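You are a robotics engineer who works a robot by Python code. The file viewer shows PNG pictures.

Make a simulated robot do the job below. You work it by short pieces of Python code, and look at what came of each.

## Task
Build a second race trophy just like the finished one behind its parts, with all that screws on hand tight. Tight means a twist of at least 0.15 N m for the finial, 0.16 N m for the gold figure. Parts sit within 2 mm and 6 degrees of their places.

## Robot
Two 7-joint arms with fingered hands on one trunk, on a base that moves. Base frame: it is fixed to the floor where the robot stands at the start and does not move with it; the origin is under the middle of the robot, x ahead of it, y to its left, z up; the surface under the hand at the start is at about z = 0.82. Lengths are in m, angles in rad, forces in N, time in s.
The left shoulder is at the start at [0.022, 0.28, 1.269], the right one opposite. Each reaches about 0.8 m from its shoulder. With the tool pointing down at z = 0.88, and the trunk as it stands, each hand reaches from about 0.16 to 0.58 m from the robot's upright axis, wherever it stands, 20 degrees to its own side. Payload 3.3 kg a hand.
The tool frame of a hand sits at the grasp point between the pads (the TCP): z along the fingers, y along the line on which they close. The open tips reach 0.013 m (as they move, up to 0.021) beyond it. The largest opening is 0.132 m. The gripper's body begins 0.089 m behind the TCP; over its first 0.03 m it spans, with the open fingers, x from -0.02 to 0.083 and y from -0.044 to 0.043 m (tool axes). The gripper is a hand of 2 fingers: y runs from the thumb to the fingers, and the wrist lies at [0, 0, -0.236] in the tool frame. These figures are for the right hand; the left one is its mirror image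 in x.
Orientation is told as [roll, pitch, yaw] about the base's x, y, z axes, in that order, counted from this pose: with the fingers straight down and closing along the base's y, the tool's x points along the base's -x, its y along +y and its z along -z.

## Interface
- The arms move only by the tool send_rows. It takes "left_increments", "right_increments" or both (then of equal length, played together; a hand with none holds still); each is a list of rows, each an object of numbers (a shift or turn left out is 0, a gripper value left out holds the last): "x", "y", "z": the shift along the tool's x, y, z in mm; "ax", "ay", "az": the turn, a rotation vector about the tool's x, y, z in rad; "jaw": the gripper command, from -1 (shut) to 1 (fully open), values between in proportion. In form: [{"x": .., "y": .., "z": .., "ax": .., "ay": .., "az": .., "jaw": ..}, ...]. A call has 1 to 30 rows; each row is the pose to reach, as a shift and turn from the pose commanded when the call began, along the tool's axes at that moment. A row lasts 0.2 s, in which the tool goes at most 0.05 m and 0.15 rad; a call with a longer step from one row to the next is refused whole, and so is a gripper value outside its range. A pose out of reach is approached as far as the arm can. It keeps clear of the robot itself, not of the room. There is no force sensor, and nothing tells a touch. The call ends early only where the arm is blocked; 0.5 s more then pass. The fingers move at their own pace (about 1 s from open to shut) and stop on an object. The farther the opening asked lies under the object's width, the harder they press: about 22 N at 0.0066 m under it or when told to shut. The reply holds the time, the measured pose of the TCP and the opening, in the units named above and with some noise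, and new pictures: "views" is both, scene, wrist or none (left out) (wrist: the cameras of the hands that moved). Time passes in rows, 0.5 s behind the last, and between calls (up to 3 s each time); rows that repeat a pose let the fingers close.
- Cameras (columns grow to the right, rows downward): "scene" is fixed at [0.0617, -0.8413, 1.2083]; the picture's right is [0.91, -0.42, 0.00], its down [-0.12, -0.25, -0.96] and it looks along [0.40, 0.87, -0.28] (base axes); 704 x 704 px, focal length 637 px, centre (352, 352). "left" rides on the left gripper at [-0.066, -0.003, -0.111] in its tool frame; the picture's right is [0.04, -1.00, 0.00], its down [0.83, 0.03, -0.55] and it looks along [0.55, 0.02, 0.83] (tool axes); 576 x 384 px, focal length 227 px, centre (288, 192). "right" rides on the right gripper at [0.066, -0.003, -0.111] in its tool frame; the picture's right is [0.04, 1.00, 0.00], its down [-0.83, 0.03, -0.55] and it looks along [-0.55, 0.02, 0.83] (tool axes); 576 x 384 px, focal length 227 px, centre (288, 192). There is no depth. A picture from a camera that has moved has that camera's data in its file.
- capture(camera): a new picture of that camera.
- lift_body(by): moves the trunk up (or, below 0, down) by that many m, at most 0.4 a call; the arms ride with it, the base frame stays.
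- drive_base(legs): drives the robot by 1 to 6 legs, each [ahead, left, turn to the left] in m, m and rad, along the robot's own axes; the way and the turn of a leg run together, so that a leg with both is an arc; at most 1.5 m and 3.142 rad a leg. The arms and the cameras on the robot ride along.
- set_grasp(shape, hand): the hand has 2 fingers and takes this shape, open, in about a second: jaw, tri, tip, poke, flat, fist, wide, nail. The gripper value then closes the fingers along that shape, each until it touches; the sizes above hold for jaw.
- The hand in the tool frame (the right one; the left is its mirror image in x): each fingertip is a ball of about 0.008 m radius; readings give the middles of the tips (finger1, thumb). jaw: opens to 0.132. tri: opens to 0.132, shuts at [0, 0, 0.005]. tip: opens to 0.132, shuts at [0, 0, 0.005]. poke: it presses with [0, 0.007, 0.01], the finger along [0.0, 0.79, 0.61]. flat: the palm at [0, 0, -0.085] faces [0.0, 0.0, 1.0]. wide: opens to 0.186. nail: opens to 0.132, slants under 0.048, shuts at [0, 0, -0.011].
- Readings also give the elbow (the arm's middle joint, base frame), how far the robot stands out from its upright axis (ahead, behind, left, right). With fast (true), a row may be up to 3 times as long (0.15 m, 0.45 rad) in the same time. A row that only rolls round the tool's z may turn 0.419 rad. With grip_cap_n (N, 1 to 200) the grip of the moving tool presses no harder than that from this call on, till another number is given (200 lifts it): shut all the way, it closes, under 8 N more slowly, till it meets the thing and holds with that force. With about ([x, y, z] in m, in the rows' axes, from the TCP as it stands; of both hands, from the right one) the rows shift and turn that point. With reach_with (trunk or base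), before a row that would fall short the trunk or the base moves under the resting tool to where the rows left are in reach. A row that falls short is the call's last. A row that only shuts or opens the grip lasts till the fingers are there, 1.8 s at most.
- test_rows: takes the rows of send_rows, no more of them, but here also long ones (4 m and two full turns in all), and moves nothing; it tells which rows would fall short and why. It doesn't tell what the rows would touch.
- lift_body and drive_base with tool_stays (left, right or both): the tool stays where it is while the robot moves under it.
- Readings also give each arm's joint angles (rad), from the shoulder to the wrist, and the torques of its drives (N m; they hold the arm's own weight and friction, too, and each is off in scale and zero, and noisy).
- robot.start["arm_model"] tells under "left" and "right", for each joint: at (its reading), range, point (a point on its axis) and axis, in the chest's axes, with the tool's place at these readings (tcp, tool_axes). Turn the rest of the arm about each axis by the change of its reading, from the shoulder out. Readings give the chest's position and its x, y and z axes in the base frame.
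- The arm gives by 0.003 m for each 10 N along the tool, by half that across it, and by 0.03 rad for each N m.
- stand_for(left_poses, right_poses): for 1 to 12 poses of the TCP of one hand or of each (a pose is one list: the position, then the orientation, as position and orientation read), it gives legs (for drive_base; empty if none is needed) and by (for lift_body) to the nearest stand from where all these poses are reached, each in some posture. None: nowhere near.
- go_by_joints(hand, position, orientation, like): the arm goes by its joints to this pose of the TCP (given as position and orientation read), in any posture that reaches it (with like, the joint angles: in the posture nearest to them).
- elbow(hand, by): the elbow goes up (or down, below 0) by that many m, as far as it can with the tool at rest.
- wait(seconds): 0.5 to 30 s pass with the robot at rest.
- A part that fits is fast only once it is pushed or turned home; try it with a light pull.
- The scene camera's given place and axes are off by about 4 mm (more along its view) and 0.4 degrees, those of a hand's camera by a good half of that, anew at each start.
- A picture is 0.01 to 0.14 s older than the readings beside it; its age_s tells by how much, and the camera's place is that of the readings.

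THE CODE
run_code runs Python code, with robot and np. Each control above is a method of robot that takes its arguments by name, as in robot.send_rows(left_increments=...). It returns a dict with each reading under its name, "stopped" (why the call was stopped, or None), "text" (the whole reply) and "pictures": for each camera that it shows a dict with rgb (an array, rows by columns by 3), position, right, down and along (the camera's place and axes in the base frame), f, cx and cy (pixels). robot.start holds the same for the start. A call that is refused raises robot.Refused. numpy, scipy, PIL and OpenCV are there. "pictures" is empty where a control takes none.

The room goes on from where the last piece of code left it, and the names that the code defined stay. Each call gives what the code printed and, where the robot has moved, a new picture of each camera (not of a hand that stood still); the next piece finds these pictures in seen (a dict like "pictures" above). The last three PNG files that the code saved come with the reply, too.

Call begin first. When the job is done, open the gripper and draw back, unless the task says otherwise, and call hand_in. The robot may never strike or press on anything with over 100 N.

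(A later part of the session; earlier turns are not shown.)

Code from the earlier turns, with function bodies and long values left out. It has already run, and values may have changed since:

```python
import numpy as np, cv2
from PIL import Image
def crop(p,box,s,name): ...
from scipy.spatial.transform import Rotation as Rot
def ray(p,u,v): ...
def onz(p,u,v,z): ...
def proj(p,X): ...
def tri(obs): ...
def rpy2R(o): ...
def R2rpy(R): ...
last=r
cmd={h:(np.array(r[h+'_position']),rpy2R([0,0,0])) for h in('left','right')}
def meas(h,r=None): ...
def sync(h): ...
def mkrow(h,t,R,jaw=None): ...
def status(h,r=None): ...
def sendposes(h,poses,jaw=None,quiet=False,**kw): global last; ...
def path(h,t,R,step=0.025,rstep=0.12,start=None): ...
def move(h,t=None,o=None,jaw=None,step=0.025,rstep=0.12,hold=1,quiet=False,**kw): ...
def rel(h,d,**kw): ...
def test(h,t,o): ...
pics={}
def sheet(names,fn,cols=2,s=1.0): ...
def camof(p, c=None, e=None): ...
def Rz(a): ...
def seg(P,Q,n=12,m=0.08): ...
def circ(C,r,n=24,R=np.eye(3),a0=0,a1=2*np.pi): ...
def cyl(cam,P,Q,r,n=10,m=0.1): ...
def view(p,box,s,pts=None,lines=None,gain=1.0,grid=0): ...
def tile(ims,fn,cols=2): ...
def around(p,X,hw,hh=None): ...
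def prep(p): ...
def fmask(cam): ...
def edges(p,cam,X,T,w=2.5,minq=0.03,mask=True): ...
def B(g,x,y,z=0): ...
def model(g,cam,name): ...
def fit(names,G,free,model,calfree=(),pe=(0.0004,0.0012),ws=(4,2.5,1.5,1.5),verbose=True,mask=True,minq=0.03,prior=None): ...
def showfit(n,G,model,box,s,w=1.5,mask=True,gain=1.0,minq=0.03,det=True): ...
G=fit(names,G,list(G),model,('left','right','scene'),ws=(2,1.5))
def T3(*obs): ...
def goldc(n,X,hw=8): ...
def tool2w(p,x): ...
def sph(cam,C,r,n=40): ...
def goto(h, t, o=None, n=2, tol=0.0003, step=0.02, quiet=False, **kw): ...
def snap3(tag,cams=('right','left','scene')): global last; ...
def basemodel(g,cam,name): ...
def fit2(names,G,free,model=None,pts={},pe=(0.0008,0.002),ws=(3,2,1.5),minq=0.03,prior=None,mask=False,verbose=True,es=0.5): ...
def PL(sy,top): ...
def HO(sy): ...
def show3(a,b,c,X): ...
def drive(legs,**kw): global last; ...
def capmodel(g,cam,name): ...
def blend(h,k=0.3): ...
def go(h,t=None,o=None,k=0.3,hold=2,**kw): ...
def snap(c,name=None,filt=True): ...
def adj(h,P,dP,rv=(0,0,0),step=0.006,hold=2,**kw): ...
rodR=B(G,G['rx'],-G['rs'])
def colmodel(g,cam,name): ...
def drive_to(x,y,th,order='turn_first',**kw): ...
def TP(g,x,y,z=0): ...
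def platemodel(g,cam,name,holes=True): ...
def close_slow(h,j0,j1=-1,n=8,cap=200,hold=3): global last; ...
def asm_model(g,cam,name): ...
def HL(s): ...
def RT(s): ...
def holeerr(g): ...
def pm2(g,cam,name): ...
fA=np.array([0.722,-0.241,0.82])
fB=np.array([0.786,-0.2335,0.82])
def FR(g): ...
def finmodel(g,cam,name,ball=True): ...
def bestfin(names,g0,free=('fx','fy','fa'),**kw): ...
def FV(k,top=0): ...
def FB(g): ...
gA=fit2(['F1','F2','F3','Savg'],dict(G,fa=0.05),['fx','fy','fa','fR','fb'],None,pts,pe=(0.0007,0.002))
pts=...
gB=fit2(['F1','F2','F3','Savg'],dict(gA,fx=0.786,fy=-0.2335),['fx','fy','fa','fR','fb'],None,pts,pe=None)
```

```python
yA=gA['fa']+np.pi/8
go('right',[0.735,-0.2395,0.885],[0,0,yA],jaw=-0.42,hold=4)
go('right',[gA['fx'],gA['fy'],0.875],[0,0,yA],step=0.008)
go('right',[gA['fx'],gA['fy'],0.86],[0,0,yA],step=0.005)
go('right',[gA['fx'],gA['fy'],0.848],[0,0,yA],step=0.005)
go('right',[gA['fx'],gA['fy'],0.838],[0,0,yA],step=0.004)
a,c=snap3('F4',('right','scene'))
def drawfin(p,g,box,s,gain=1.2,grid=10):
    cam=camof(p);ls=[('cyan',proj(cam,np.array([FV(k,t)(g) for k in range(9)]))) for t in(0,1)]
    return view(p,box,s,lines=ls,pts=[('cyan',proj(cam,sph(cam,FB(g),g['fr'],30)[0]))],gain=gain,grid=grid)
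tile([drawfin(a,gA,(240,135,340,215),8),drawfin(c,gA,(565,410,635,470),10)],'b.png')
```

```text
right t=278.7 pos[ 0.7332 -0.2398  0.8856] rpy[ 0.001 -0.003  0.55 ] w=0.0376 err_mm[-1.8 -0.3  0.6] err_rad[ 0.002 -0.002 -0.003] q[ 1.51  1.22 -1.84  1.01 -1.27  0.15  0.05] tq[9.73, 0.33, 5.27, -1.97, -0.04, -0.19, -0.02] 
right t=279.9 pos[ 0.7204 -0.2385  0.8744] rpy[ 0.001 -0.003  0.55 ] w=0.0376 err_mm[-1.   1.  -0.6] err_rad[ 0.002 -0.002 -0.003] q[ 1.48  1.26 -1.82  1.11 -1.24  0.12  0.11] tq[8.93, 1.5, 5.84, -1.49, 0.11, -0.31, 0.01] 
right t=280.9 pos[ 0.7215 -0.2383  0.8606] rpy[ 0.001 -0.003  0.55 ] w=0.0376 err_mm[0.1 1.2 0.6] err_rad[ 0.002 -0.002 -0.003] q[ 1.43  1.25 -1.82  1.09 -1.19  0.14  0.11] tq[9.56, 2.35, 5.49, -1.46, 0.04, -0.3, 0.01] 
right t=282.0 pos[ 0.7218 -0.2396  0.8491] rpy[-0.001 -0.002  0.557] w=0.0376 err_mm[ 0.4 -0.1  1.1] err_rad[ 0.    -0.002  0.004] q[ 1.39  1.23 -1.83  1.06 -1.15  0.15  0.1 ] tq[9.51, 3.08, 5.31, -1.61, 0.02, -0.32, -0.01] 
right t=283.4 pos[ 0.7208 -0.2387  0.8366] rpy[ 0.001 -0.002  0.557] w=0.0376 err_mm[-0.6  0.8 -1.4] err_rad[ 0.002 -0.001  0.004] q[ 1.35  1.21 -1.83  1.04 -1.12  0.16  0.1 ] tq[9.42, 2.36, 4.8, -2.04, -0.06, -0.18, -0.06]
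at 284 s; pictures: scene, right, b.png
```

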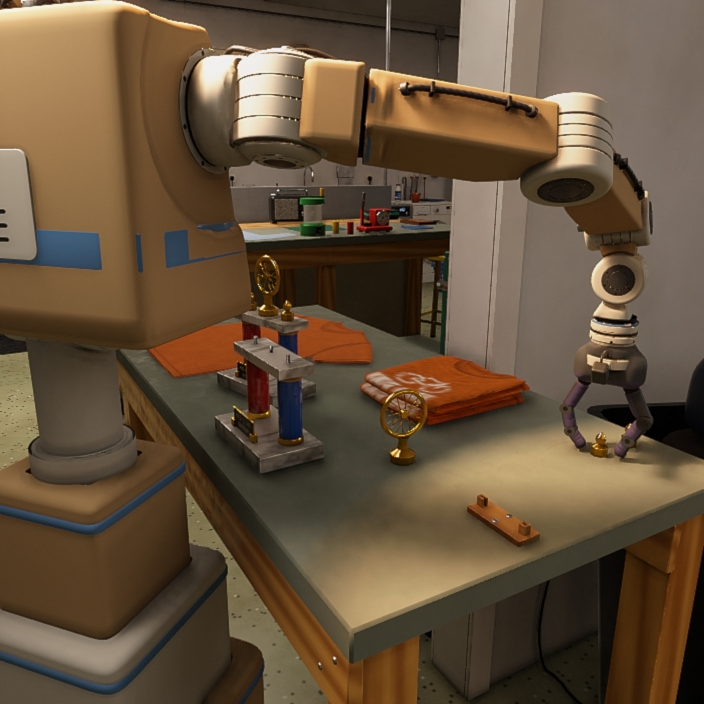

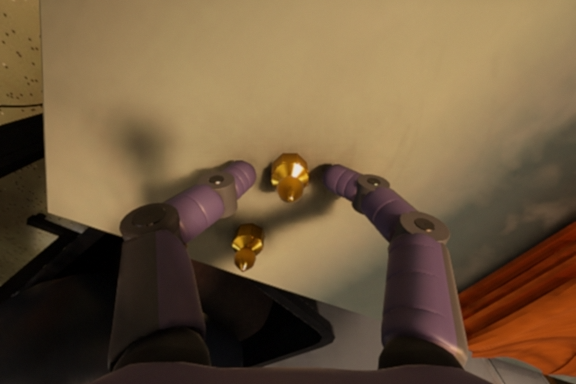

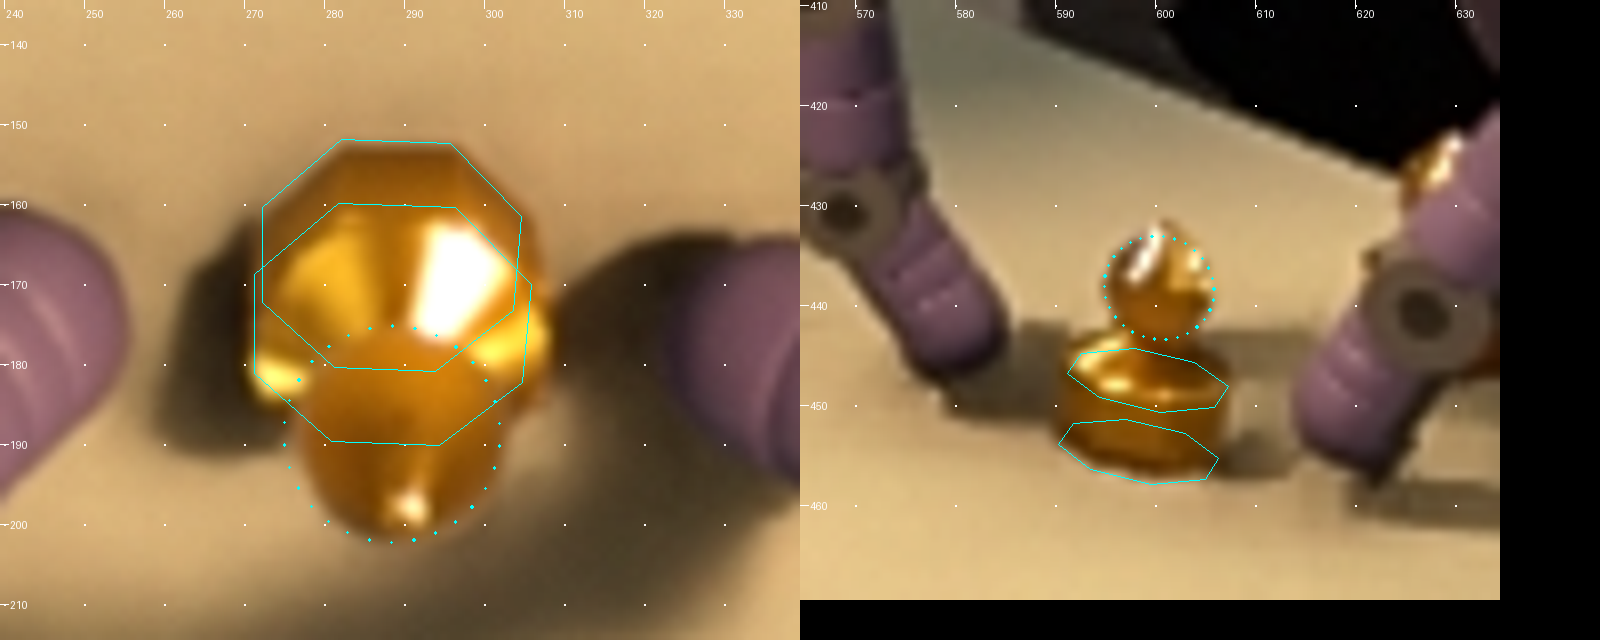

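```python
rel('right',[0,0,-0.0028],step=0.001,hold=2)
close_slow('right',-0.42,-0.8,6,cap=16)
a=snap('right','F5')
rel('right',[0,0,0.03],step=0.005,hold=2)
b,c=snap3('F6',('right','scene'))
tile([view(a,(250,140,330,215),7,grid=10),view(b,(250,140,330,215),7,grid=10),view(c,(570,390,640,465),7,grid=10)],'b.png',3)
```

```text
right t=285.0 pos[ 0.7211 -0.2391  0.8348] rpy[0.001 0.    0.557] w=0.0376 err_mm[-0.1  0.1  0. ] err_rad[0.    0.001 0.003] q[ 1.35  1.21 -1.83  1.03 -1.11  0.17  0.1 ] tq[9.8, 3.17, 4.97, -1.66, 0.0, -0.3, -0.02] 
right t=287.2 pos[ 0.7213 -0.2391  0.8349] rpy[-0.001 -0.002  0.557] w=0.0221 err_mm[0.1 0.1 0.1] err_rad[-0.    -0.002  0.003] q[ 1.35  1.21 -1.83  1.03 -1.11  0.17  0.1 ] tq[9.77, 3.16, 4.97, -1.83, -0.04, -0.22, -0.05] 
[[0.0003, 0.0151, 0.0038], [-0.0004, -0.017, 0.0026]]
right t=289.1 pos[ 0.7205 -0.2393  0.8643] rpy[-0.001 -0.002  0.557] w=0.0221 err_mm[-0.7 -0.1 -0.5] err_rad[-0.    -0.002  0.003] q[ 1.43  1.25 -1.81  1.09 -1.21  0.13  0.1 ] tq[9.22, 1.08, 5.25, -1.9, -0.09, -0.15, -0.06]
at 290 s; pictures: scene, right, b.png
```

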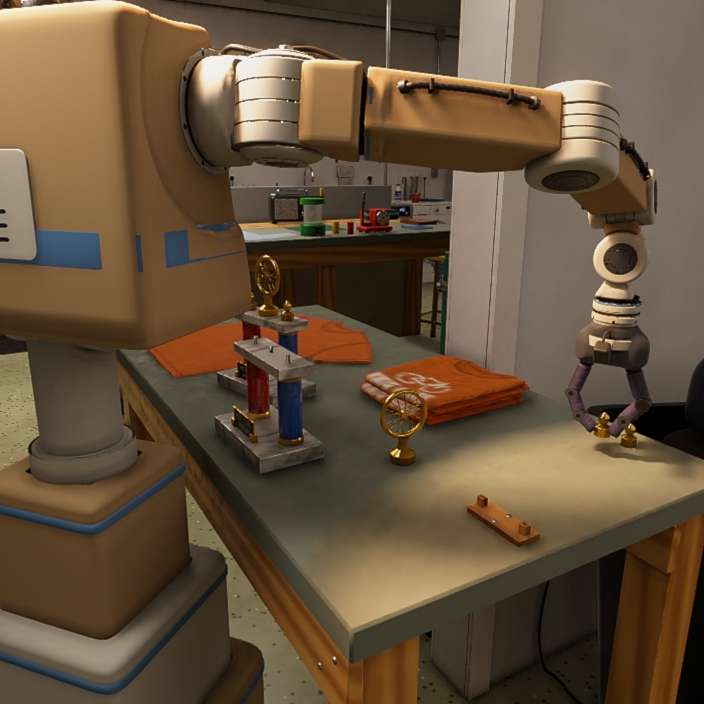

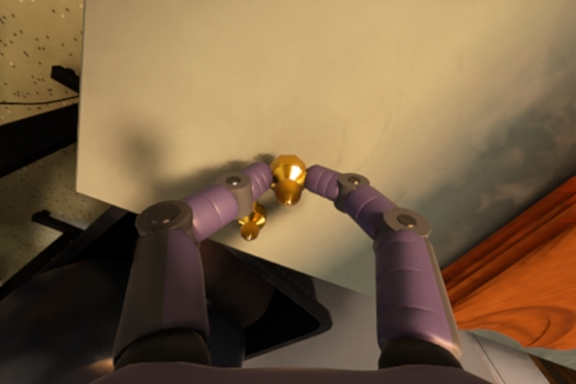

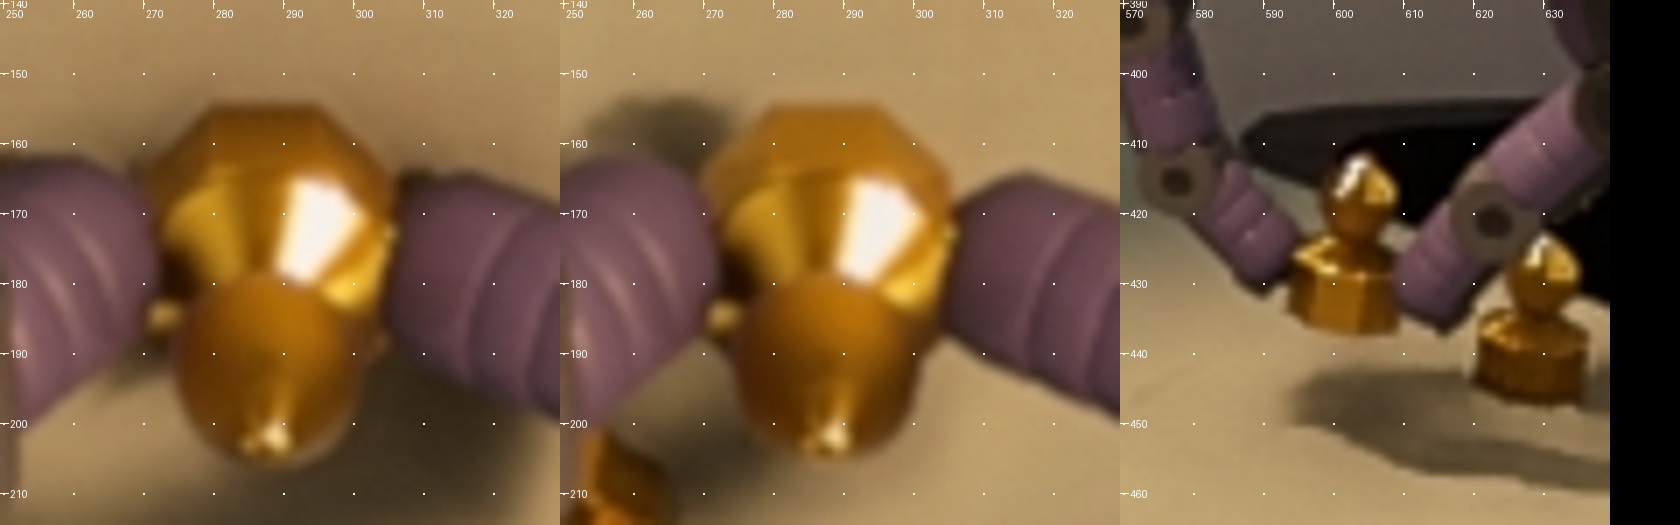

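```python
go('right',[0.70,-0.235,0.95],[0,0,yA])
go('right',[0.55,-0.14,1.02],[0,0,yA+0.4])
drive_to(0.0,0.06,0.0,order='move_first')
print(test('right',[0.32,-0.065,1.0],[0,0,1.5]))
```

```text
right t=291.0 pos[ 0.6988 -0.2354  0.9502] rpy[-0.001 -0.002  0.557] w=0.0221 err_mm[-1.2 -0.4  0.2] err_rad[ 0.    -0.002  0.004] q[ 1.71  1.37 -1.79  1.34 -1.48  0.04  0.19] tq[8.0, -3.42, 6.47, -1.43, -0.14, -0.14, -0.07] 
right t=293.1 pos[ 0.5491 -0.1393  1.0192] rpy[0.004 0.004 0.951] w=0.0221 err_mm[-0.9  0.7 -0.8] err_rad[-0.001  0.006 -0.002] q[ 2.52  1.25 -2.42  2.25 -1.45  0.23  0.73] tq[7.03, -9.78, 6.18, -2.07, 0.02, -0.12, -0.08] 
None [-0.0015, 0.0604, 0.01] [0.317, 0.296, 0.337, 0.625] [0.0052, 0.0577, 1.269]
left t=296.2 pos[0.2215 0.1457 0.9848] rpy[ 0.002 -0.007  1.812] w=0.0655 err_mm[-0.3 -0.6 -0.5] err_rad[0.002 0.001 0.003] q[ 2.33 -0.16 -2.18  2.3  -0.58  0.17  0.96] tq[9.19, 3.26, 2.85, -1.64, 0.0, -0.05, 0.07] 
right t=296.2 pos[ 0.2738 -0.3676  1.0209] rpy[0.    0.    0.175] w=0.0216 err_mm[-0.1  0.8 -0.6] err_rad[ 0.002  0.003 -0.002] q[ 2.52  1.25 -2.42  2.26 -1.45  0.23  0.74] tq[7.04, -11.07, 6.19, -2.08, -0.04, -0.17, -0.06] 
every row is in reach
right fingertips at the last pose, as now bent (base frame): [[0.306, -0.064, 0.996], [0.338, -0.066, 0.995]]
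at 296 s; pictures: scene, right, left
```

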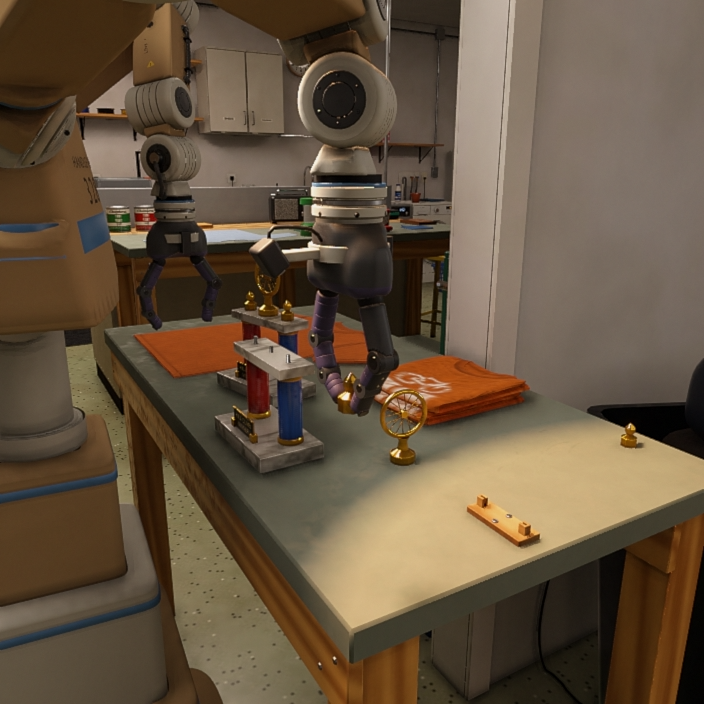

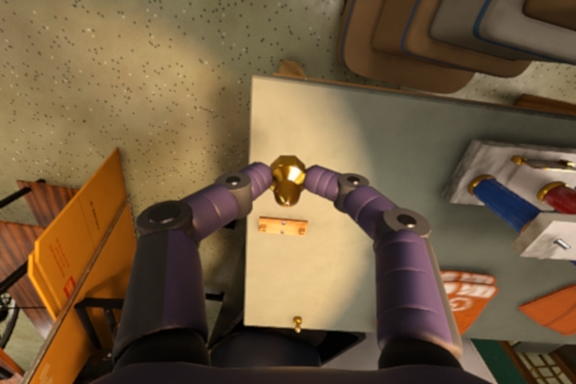

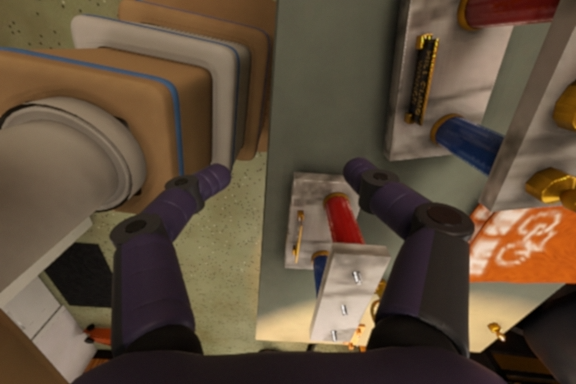

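```python
go('right',[0.32,-0.2,1.02],[0,0,1.2])
go('right',[rodR[0],rodR[1],1.02],[0,0,2.4])
go('right',[rodR[0],rodR[1],1.0],[0,0,3.26],step=0.008)
go('right',[rodR[0],rodR[1],0.992],[0,0,3.26],step=0.004)
go('right',[rodR[0],rodR[1],0.987],[0,0,3.26],step=0.003)
a,b,c=snap3('W1')
tile([view(a,(240,130,340,220),7,grid=10,gain=1.4),view(b,around(b,rodR+[0,0,0.13],35),9,grid=10,gain=1.4),view(c,(263,315,313,375),11,grid=5,gain=1.4)],'b.png',3)
```

```text
right t=299.6 pos[ 0.3209 -0.1991  1.0196] rpy[ 0.005 -0.006  1.196] w=0.0216 err_mm[ 0.9  0.9 -0.4] err_rad[ 0.007  0.002 -0.004] q[ 2.18  0.65 -2.13  2.24 -1.15  0.27  0.32] tq[11.8, -2.7, 5.46, -2.26, -0.11, -0.16, -0.04] 
right t=302.4 pos[ 0.3207 -0.0658  1.0181] rpy[-0.002  0.003  2.403] w=0.0216 err_mm[-1.1 -0.6 -1.9] err_rad[-0.001 -0.004  0.003] q[ 2.14  0.2  -2.04  2.05 -1.02  0.33 -0.57] tq[12.15, 1.34, 5.63, -2.17, 0.04, -0.32, 0.0] 
right t=304.5 pos[ 0.3206 -0.0647  0.9992] rpy[ 0.001 -0.009 -3.026] w=0.022 err_mm[-1.2  0.5 -0.8] err_rad[-0.002  0.009 -0.003] q[ 2.12  0.16 -2.11  2.04 -0.95  0.3  -1.42] tq[12.55, 1.24, 5.47, -2.18, 0.03, -0.28, 0.01] 
right t=305.4 pos[ 0.3216 -0.0649  0.9909] rpy[ 0.003 -0.005 -3.029] w=0.022 err_mm[-0.2  0.3 -1.1] err_rad[-0.004  0.005 -0.006] q[ 2.1   0.16 -2.12  2.04 -0.95  0.28 -1.42] tq[13.04, 0.97, 5.47, -2.08, 0.01, -0.23, 0.0] 
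right t=306.3 pos[ 0.323  -0.0656  0.9874] rpy[-0.002  0.003 -3.021] w=0.022 err_mm[ 1.2 -0.4  0.4] err_rad[ 0.002 -0.003  0.002] q[ 2.09  0.16 -2.12  2.05 -0.94  0.25 -1.43] tq[13.16, 0.91, 5.54, -2.02, -0.01, -0.24, 0.0]
at 307 s; pictures: scene, right
```

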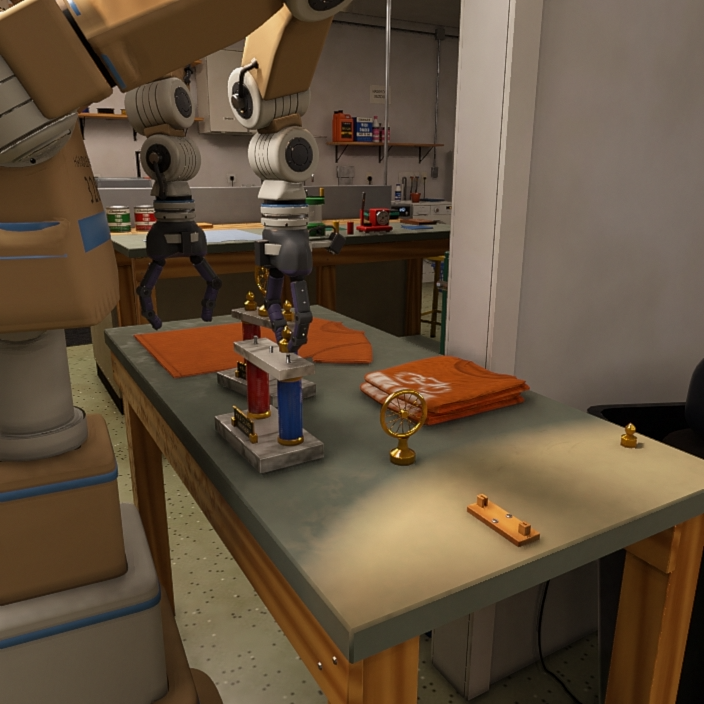

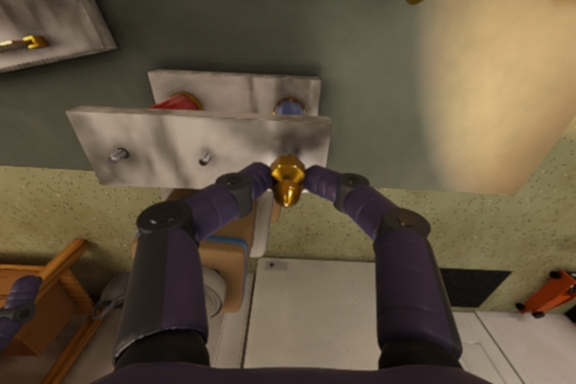

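View /workdir/runs/start0/b.png

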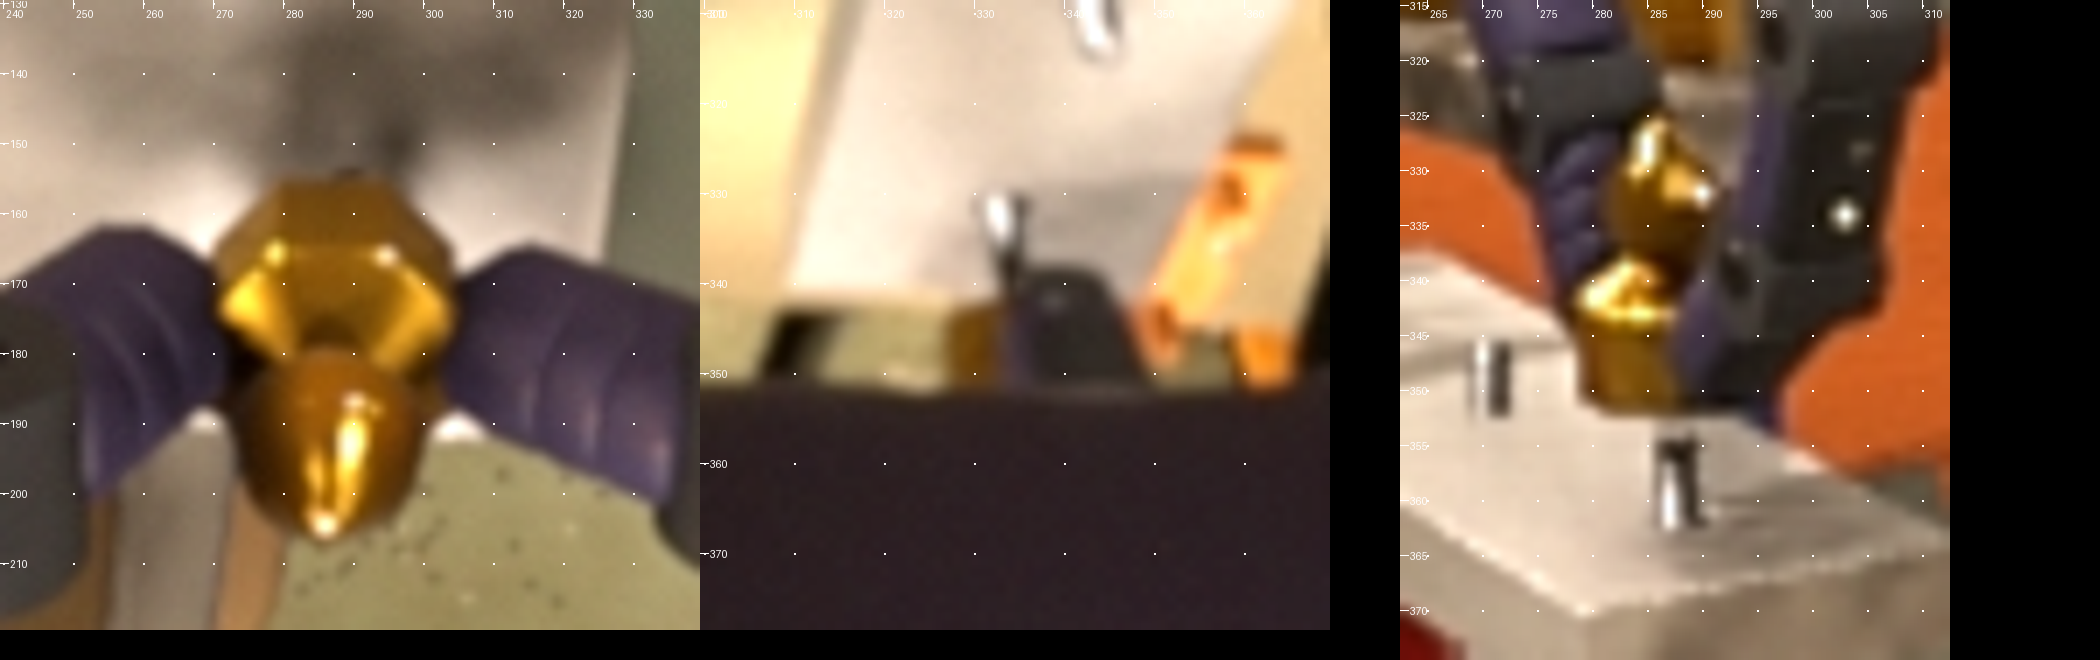

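```python
def tile(ims,fn,cols=2):
    rows=[ims[i:i+cols] for i in range(0,len(ims),cols)]
    W=max(sum(i.width for i in r) for r in rows);Hh=sum(max(i.height for i in r) for r in rows)
    o=Image.new('RGB',(W,Hh));y=0
    for r in rows:
        x=0
        for im in r: o.paste(im,(x,y));x+=im.width
        y+=max(i.height for i in r)
    if max(o.size)>1900: s=1900/max(o.size);o=o.resize((int(W*s),int(Hh*s)),Image.LANCZOS)
    o.save(fn)
G.update(fR=0.0110,fb=0.0248,fh=0.0115,fr=0.0072)
def pm3(g,cam,name):
    X,T,k=platemodel(g,cam,name,False)
    if pics[name]['cam']=='scene': return X,T,k&False
    uv=proj(cam,X);k&=~((uv[:,1]>155)&(uv[:,0]>180)&(uv[:,0]<420))
    return X,T,k
pts={'W1r':[(FV(1),279,155),(FV(0),294.3,155),(FV(-1),304,164),(FV(2),269.7,164.3),(FB,286.2,192.7)],'W1s':[(FB,286.4,332.3)]}
gW=fit2(['W1r','W1s'],dict(G,fx=rodR[0],fy=rodR[1],fz=0.972,fa=0.118-np.pi/8),['fx','fy','fz','fa','f1','f2'],pm3,pts,pe=(0.0007,0.003))
print((np.array([gW['fx'],gW['fy'],gW['fz']])-RT(-1)(G))*1000, proj(camof(pics['W1s']),RT(-1)(G)))
tile([drawfin(pics['W1r'],gW,(255,140,320,215),9),drawfin(pics['W1s'],gW,(268,318,308,368),14)],'b.png')
```

```text
{'fx': (0.3219, 0.0003), 'fy': (-0.0641, 0.0003), 'fz': (0.9733, 0.0005), 'fa': (-0.2196, 0.0182), 'f1': (-0.0147, 0.0118), 'f2': (-0.0126, 0.0129)}
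W1r 40 med 0.19 e [ 0.4  0.   0.5  0.3 -0.3 -0.7] pts [ 0.5  0.1 -0.5 -0.  -0.4 -0.   0.4 -0.1 -0.1  0.3]
W1s 0 med None e [0. 0. 0. 0. 0. 0.] pts [0.6 0.1]
[0.0659 1.0574 6.2201] [288.0134 355.042 ]
at 307 s; pictures: b.png
```

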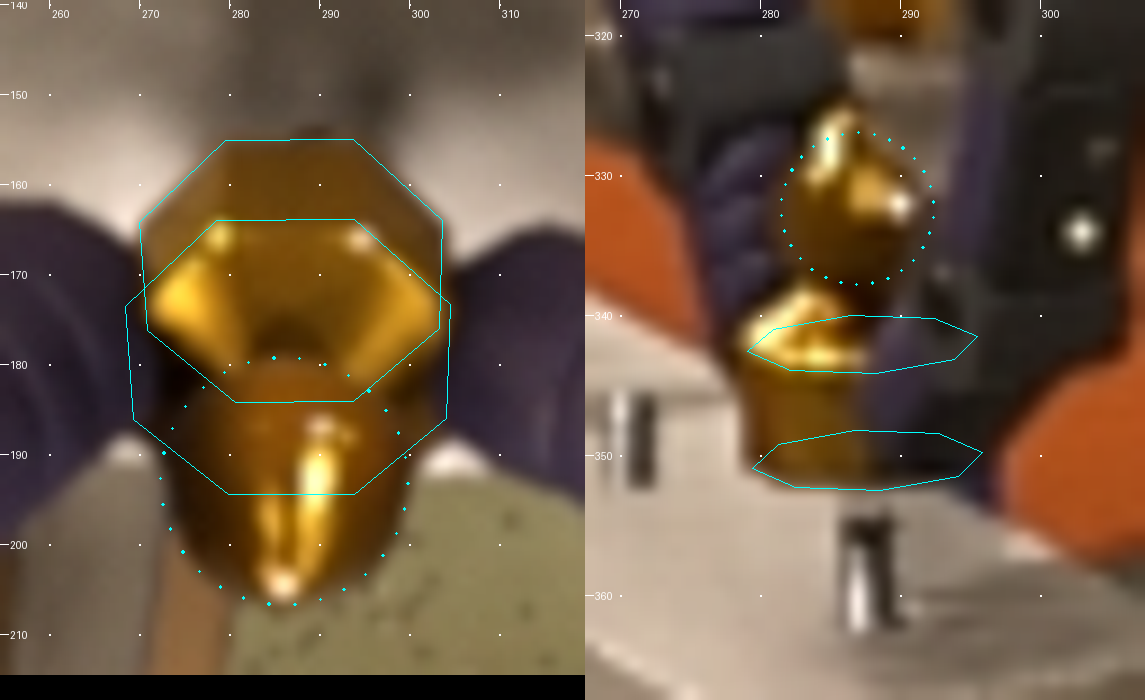

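```python
def jac(h,r=None):
    r=r or last;m=robot.start['arm_model'][h];dq=np.array(r[h+'_joint angles'])-np.array(m['at'])
    Rm=np.eye(3);tm=np.zeros(3);ax=[];pt=[]
    for a,p,d in zip(np.array(m['axis']),np.array(m['point']),dq):
        ax.append(Rm@a);pt.append(Rm@p+tm);Rj=Rot.from_rotvec(a/np.linalg.norm(a)*d).as_matrix();tm=tm+Rm@(p-Rj@p);Rm=Rm@Rj
    tcp=Rm@np.array(m['tcp'])+tm;C=np.array(r['chest axes']).T
    return np.array([np.r_[C@np.cross(a,tcp-p),C@a] for a,p in zip(ax,pt)])
def tq(h,n=3):
    global last
    v=[last[h+'_joint torques']]
    for i in range(n-1):
        last=robot.wait(seconds=0.5);v.append(last[h+'_joint torques'])
    return np.mean(v,0)
def force(h,T,T0):
    # force of the surroundings on the tool (base axes), and twist about tool z
    J=jac(h);w=1/np.array([0.5,0.6,0.2,0.2,0.06,0.06]);F=np.linalg.lstsq(J[:6,:3]*w[:,None],-(T-T0)[:6]*w,rcond=None)[0]
    return np.round(F,1),round(float((T-T0)[6]),3)
rel('right',[0.0004,-0.001,-0.002],step=0.001,hold=2)
rel('right',[0,0,-0.001],hold=1)
T0=tq('right',5);print(T0)
for i in range(5):
    rel('right',[0,0,-0.001],hold=1,quiet=True);F=force('right',tq('right',3),T0);print(round(cmd['right'][0][2],4),last['right_position'],F)
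    if F[0][2]>3: break
a,c=snap3('W2',('right','scene'))
tile([view(a,(255,140,320,215),9,grid=10,gain=1.3),view(c,(268,318,308,368),14,grid=5,gain=1.3)],'b.png')
```

```text
right t=308.0 pos[ 0.3224 -0.0664  0.9853] rpy[-0.002  0.003 -3.021] w=0.022 err_mm[-0.2 -0.1  0.2] err_rad[ 0.002 -0.002  0.002] q[ 2.09  0.16 -2.13  2.05 -0.94  0.24 -1.43] tq[12.27, 0.25, 5.07, -2.44, 0.06, -0.26, -0.07] 
right t=308.6 pos[ 0.3218 -0.0654  0.9843] rpy[-0.002  0.003 -3.019] w=0.022 err_mm[-0.8  0.9  0.2] err_rad[ 0.002 -0.002  0.004] q[ 2.1   0.15 -2.15  2.05 -0.92  0.25 -1.42] tq[12.79, 1.51, 5.22, -2.22, 0.05, -0.19, -0.06] 
[12.628  1.086  5.3   -2.234  0.022 -0.234 -0.032]
0.9831 [0.323, -0.0659, 0.9827] (array([-0.1, -0.1,  0.5]), 0.005)
0.9821 [0.3229, -0.0658, 0.9827] (array([ 0. , -0. , -0.2]), -0.001)
0.9811 [0.3236, -0.0671, 0.9812] (array([ 0., -0., -0.]), 0.015)
0.9801 [0.3227, -0.0658, 0.9795] (array([-0.1, -0.1,  0.6]), -0.005)
0.9791 [0.323, -0.0657, 0.9791] (array([-0. , -0.1,  0.3]), -0.015)
at 319 s; pictures: scene, right, b.png
```

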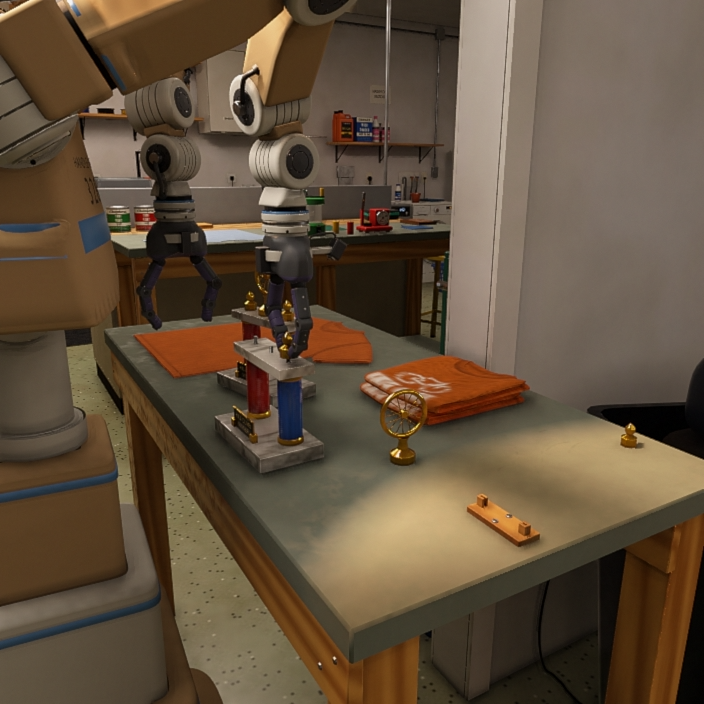

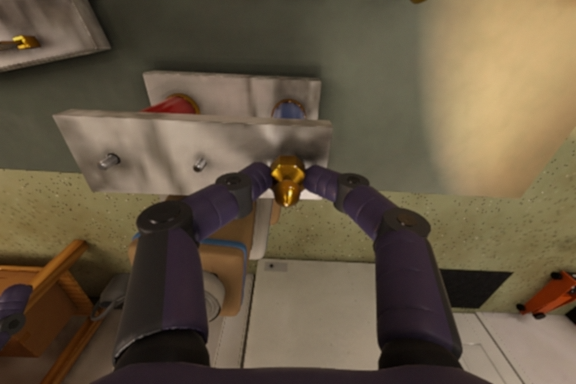

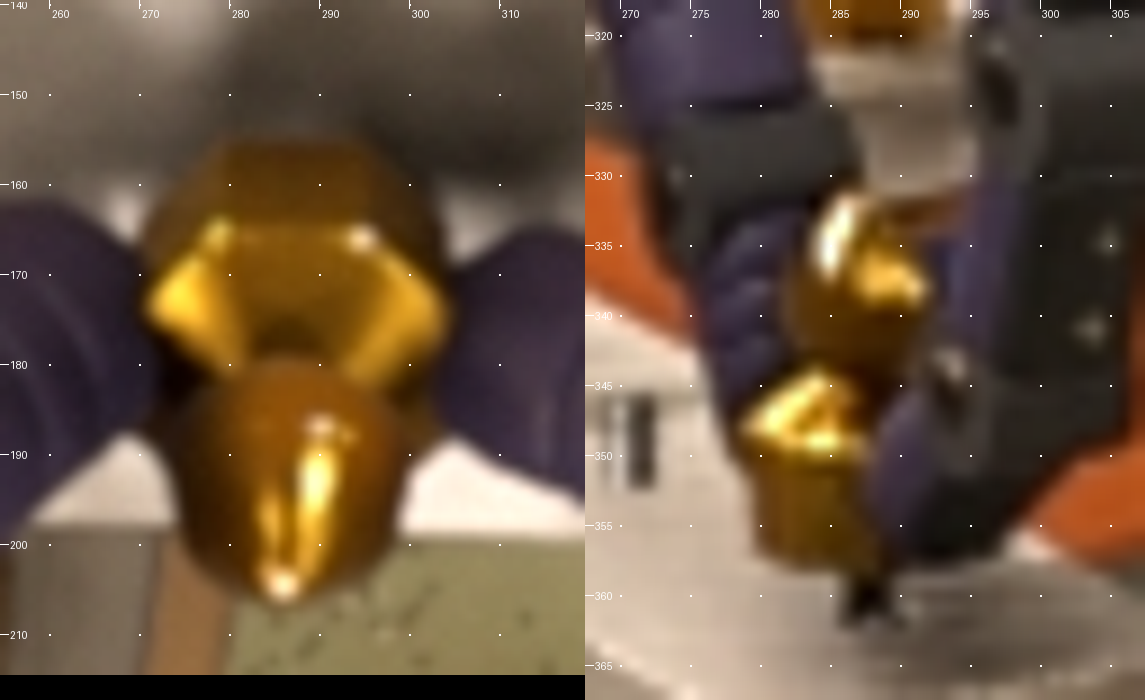

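```python
for i in range(7):
    rel('right',[0,0,-0.0008],hold=1,quiet=True);F=force('right',tq('right',3),T0);print(round(cmd['right'][0][2],4),last['right_position'],F)
    if F[0][2]>2.5: break
a,c=snap3('W3',('right','scene'))
tile([view(a,(255,140,320,215),9,grid=10,gain=1.3),view(c,(268,318,308,368),14,grid=5,gain=1.3)],'b.png')
print(last['text'])
```

```text
0.9783 [0.3242, -0.0657, 0.9783] (array([-0. , -0. , -0.1]), 0.002)
0.9775 [0.3227, -0.066, 0.9777] (array([ 0.1, -0.4,  0.5]), -0.015)
0.9767 [0.3234, -0.0639, 0.9767] (array([ 0.5, -1.3, -0.1]), 0.019)
0.9759 [0.3237, -0.067, 0.9761] (array([-0.6, -0.4,  0.9]), -0.011)
0.9751 [0.3234, -0.0669, 0.976] (array([ 1.4, -1.4,  0.9]), 0.005)
0.9743 [0.3235, -0.0669, 0.9757] (array([ 0.4, -1. ,  4.1]), -0.011)
time_s: 328.6
left_position: [0.2205, 0.1473, 0.9853]
left_orientation: [0.002, -0.007, 1.811]
left_gripper_width: 0.0655
left_shape: jaw
left_fingertips: [[-0.0003, 0.0413, 0.0049], [-0.0001, -0.0405, 0.0045]]
left_joint angles: [2.332, -0.162, -2.171, 2.297, -0.585, 0.173, 0.965]
left_joint torques: [8.61, 3.13, 2.89, -1.49, 0.01, 0.03, 0.04]
left_elbow: [0.2376, 0.2752, 1.4487]
right_position: [0.3235, -0.0669, 0.9757]
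right_orientation: [-0.002, 0.003, -3.019]
right_gripper_width: 0.022
right_shape: jaw
right_fingertips: [[-0.0001, 0.014, 0.0023], [-0.0001, -0.0169, 0.0038]]
right_joint angles: [2.079, 0.145, -2.157, 2.039, -0.911, 0.223, -1.429]
right_joint torques: [11.7, 0.33, 4.97, -2.01, 0.33, -0.23, -0.04]
right_elbow: [0.2912, -0.2369, 1.3929]
trunk travel left (down, up): [-0.55, 0.211]
robot x, y, heading: [-0.0015, 0.0604, 0.01]
stands out: [0.412, 0.296, 0.339, 0.37]
chest position: [0.0074, 0.0595, 1.2672]
chest axes: [[0.9998, 0.011, -0.0138], [-0.011, 0.9999, 0.0005], [0.0138, -0.0003, 0.9999]]
at 329 s; pictures: scene, right, b.png
```

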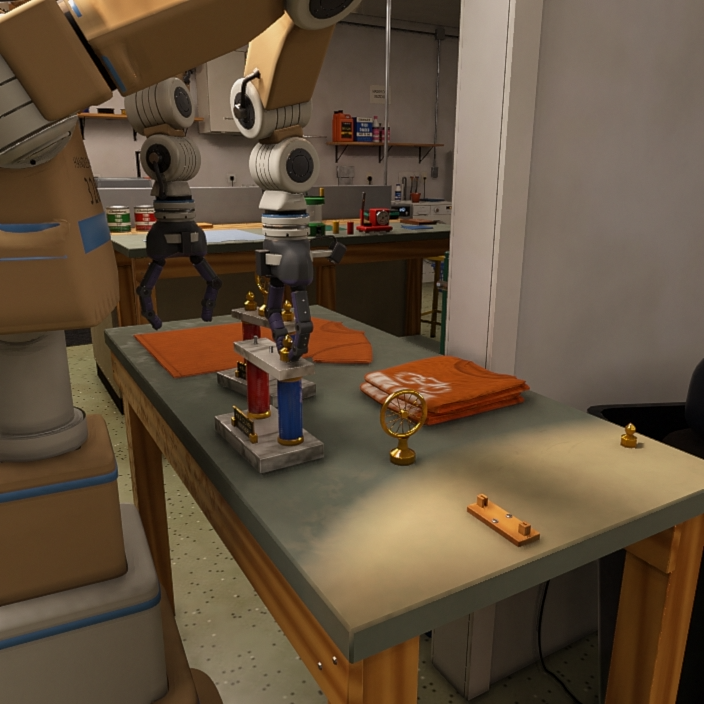

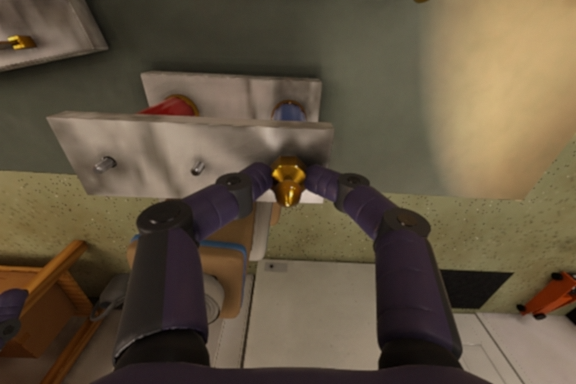

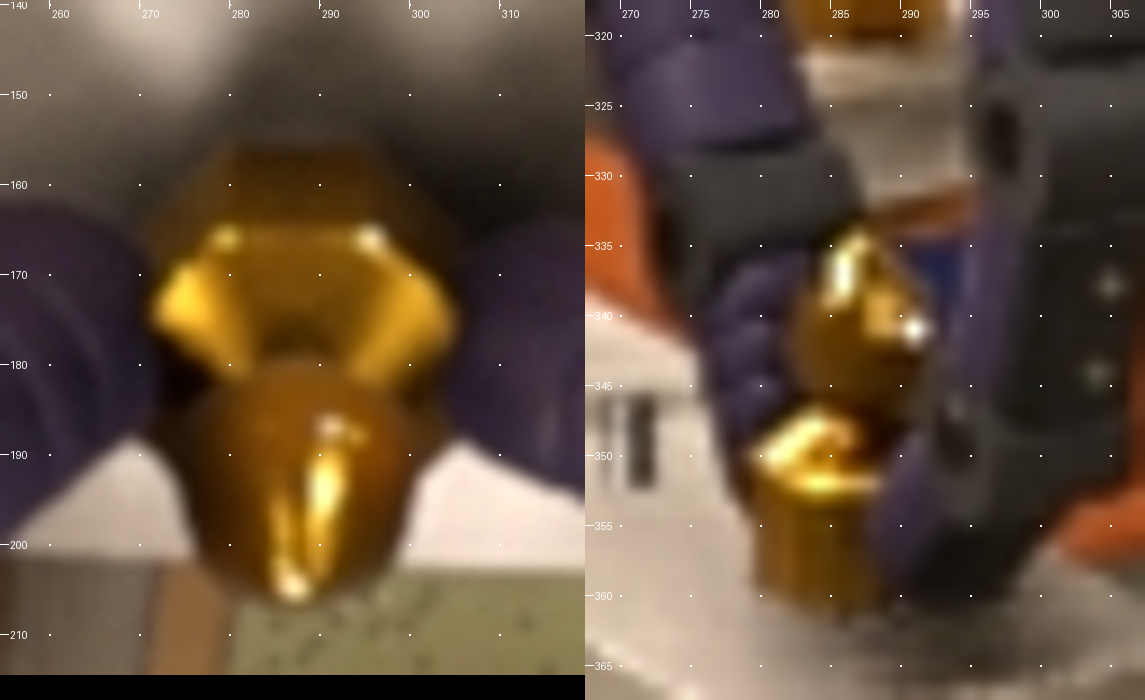

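```python
LOG=[]
def turn(h,A,dth,dz=0.0,rstep=0.2,hold=1,jaw=None,**kw):
    # turn by dth about the vertical through A (negative: clockwise from above), moving by dz
    t0,Rc=cmd[h];n=max(1,int(np.ceil(abs(dth)/rstep)));A=np.array([A[0],A[1],t0[2]])
    ps=[(A+Rz(dth*k/n)@(t0-A)+[0,0,dz*k/n],Rz(dth*k/n)@Rc) for k in range(1,n+1)]
    return sendposes(h,ps+[ps[-1]]*hold,jaw,quiet=True,**kw)
def rep(h,T0,n=3,tag=''):
    T=tq(h,n);F=force(h,T,T0);t,R=meas(h)
    print(tag,'q7',last[h+'_joint angles'][6],'zc',round(cmd[h][0][2],4),'err',np.round((t-cmd[h][0])*1000,1),'yawerr',round(Rot.from_matrix(R@cmd[h][1].T).as_rotvec()[2],3),'w',last[h+'_gripper_width'],'F,tw',F,np.round(T,2))
    return F
rel('right',[0.0001,-0.0004,0.0003],hold=1,quiet=True)
t,R=cmd['right'];A=t+R@np.array([-0.0005,-0.0011,0]);print(A)
ims=[];ims2=[]
for i in range(5):
    turn('right',A,-np.pi/4,-0.000125)
    F=rep('right',T0,3,i)
    ims.append(view(snap('right'),(255,140,320,215),5,gain=1.3));ims2.append(view(snap('scene'),(268,322,308,372),8.1,grid=10,gain=1.3))
    if abs(F[1])>0.1: break
tile(ims+ims2,'b.png',len(ims))
```

```text
[ 0.322  -0.0657  0.9746]
0 q7 -0.667 zc 0.9745 err [ 0.6 -0.6  1.2] yawerr 0.001 w 0.022 F,tw (array([-1.7, -0.8,  0.2]), -0.008) [12.84  0.55  5.75 -2.48  0.1  -0.73 -0.04]
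1 q7 0.11 zc 0.9744 err [ 1.  -0.4  0.3] yawerr 0.0 w 0.022 F,tw (array([-3.6, -0.8, -0.4]), 0.029) [13.36  0.57  5.97 -2.89 -0.04 -1.18 -0.  ]
2 q7 0.878 zc 0.9742 err [-1.1 -0.4  2.1] yawerr -0.0 w 0.0222 F,tw (array([-4.7,  1.6, -2.3]), -0.001) [13.84  1.34  5.64 -2.86 -0.8  -1.35 -0.03]
3 q7 1.653 zc 0.9741 err [-0.9  0.6 -1.1] yawerr 0.003 w 0.0219 F,tw (array([-1.6,  0.2, -2.6]), 0.025) [13.16  0.51  6.1  -2.19 -0.18 -0.66 -0.01]
4 q7 2.436 zc 0.974 err [-0.2  1.2  0.4] yawerr -0.004 w 0.0216 F,tw (array([-2.1,  3.1, -3.1]), 0.032) [13.36  0.9   5.22 -2.15 -1.09 -0.67  0.  ]
at 340 s; pictures: scene, right, b.png
```

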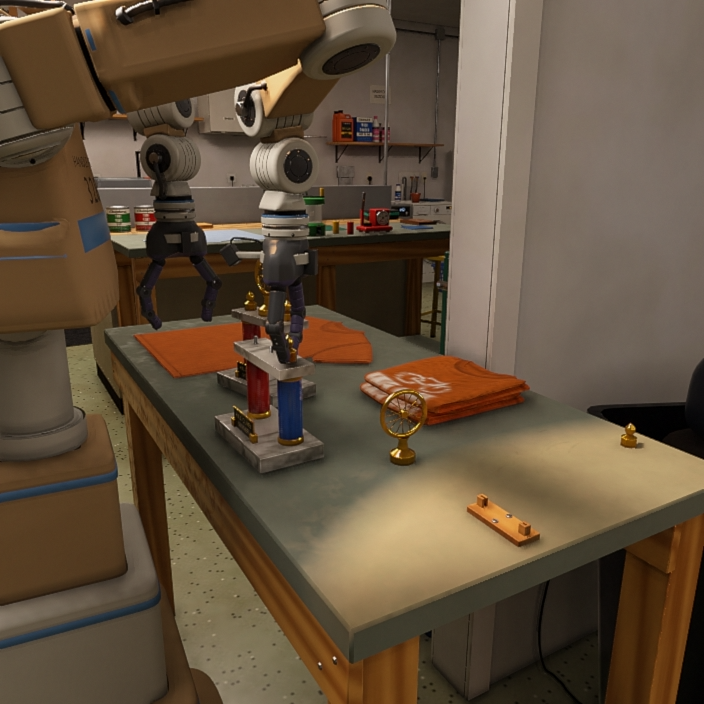

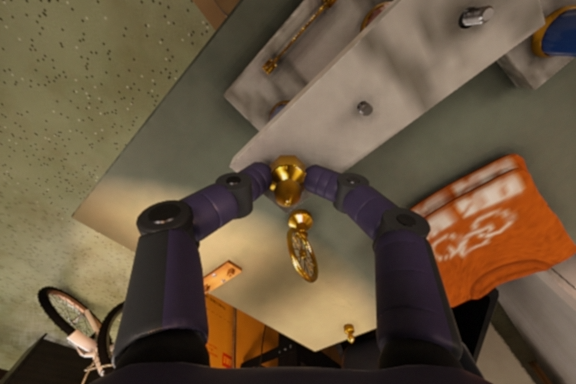

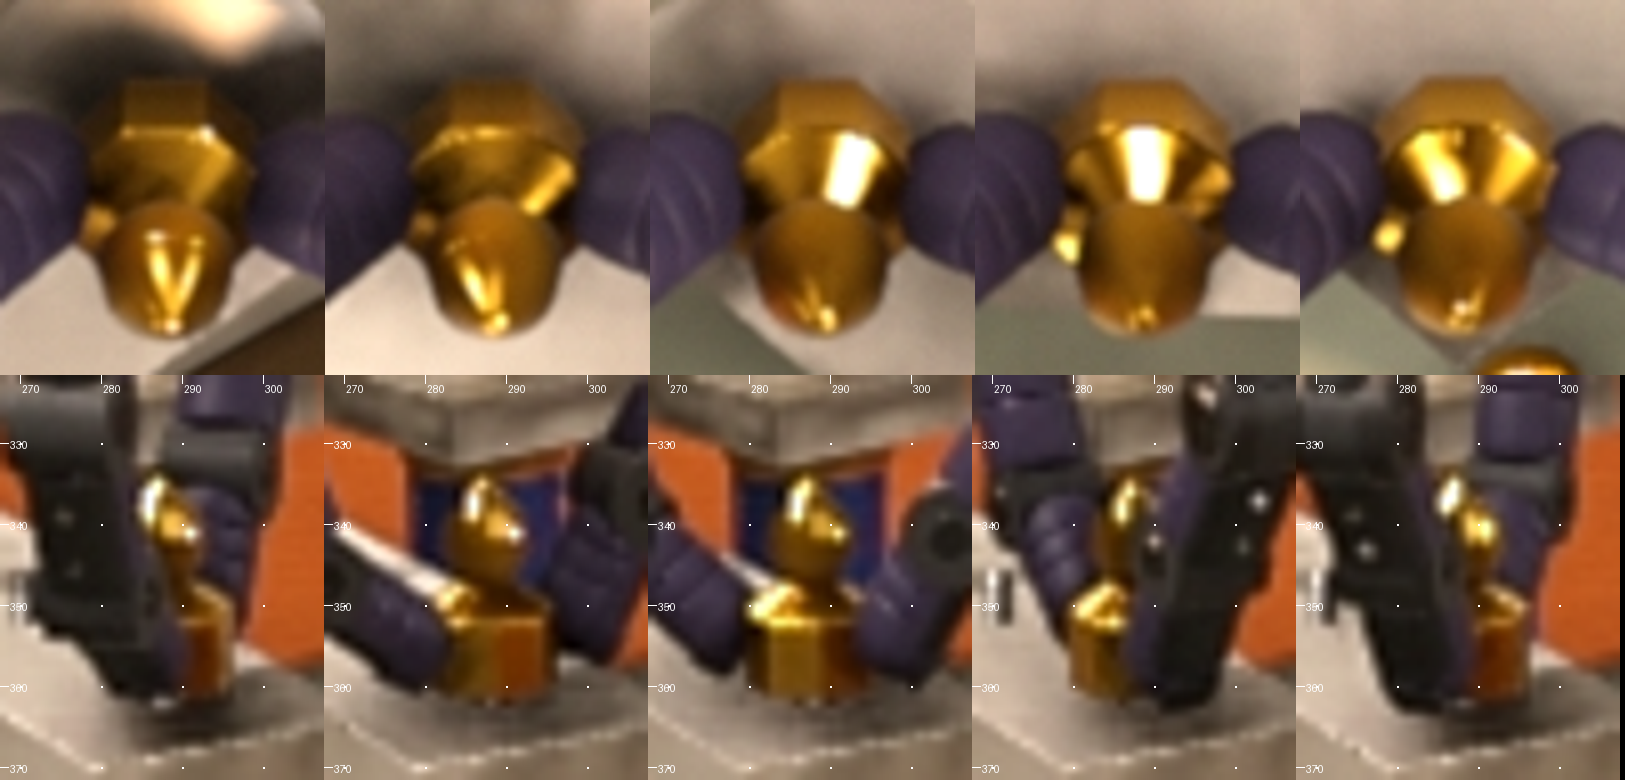

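```python
rel('right',[-0.0005,0.0006,0],hold=1,quiet=True);rep('right',T0,3,'eased')
s0=snap('scene');a0=snap('right')
rel('right',[0,0,0.0015],hold=1,quiet=True);rep('right',T0,3,'pull')
s1=snap('scene');a1=snap('right')
rel('right',[0,0,-0.0015],hold=1,quiet=True);rep('right',T0,3,'back')
tile([view(a0,(255,140,320,215),6,gain=1.3,grid=10),view(a1,(255,140,320,215),6,gain=1.3,grid=10),view(s0,(268,322,308,372),9,grid=10,gain=1.3),view(s1,(268,322,308,372),9,grid=10,gain=1.3)],'b.png',4)
```

```text
eased q7 2.436 zc 0.974 err [0.2 0.9 0.4] yawerr -0.002 w 0.0214 F,tw (array([-1.5,  0.9, -2.3]), 0.002) [13.26  0.26  5.76 -2.09 -0.39 -0.63 -0.03]
pull q7 2.438 zc 0.9755 err [ 0.3  1.  -0.8] yawerr -0.002 w 0.0212 F,tw (array([-1.4,  0.6, -5.1]), 0.022) [13.77  0.37  6.54 -2.11 -0.28 -0.62 -0.01]
back q7 2.436 zc 0.974 err [0.3 1.  0.5] yawerr -0.002 w 0.0212 F,tw (array([-1.2,  0.1, -3.3]), 0.009) [13.41  0.2   6.25 -2.15 -0.13 -0.59 -0.02]
at 345 s; pictures: scene, b.png
```

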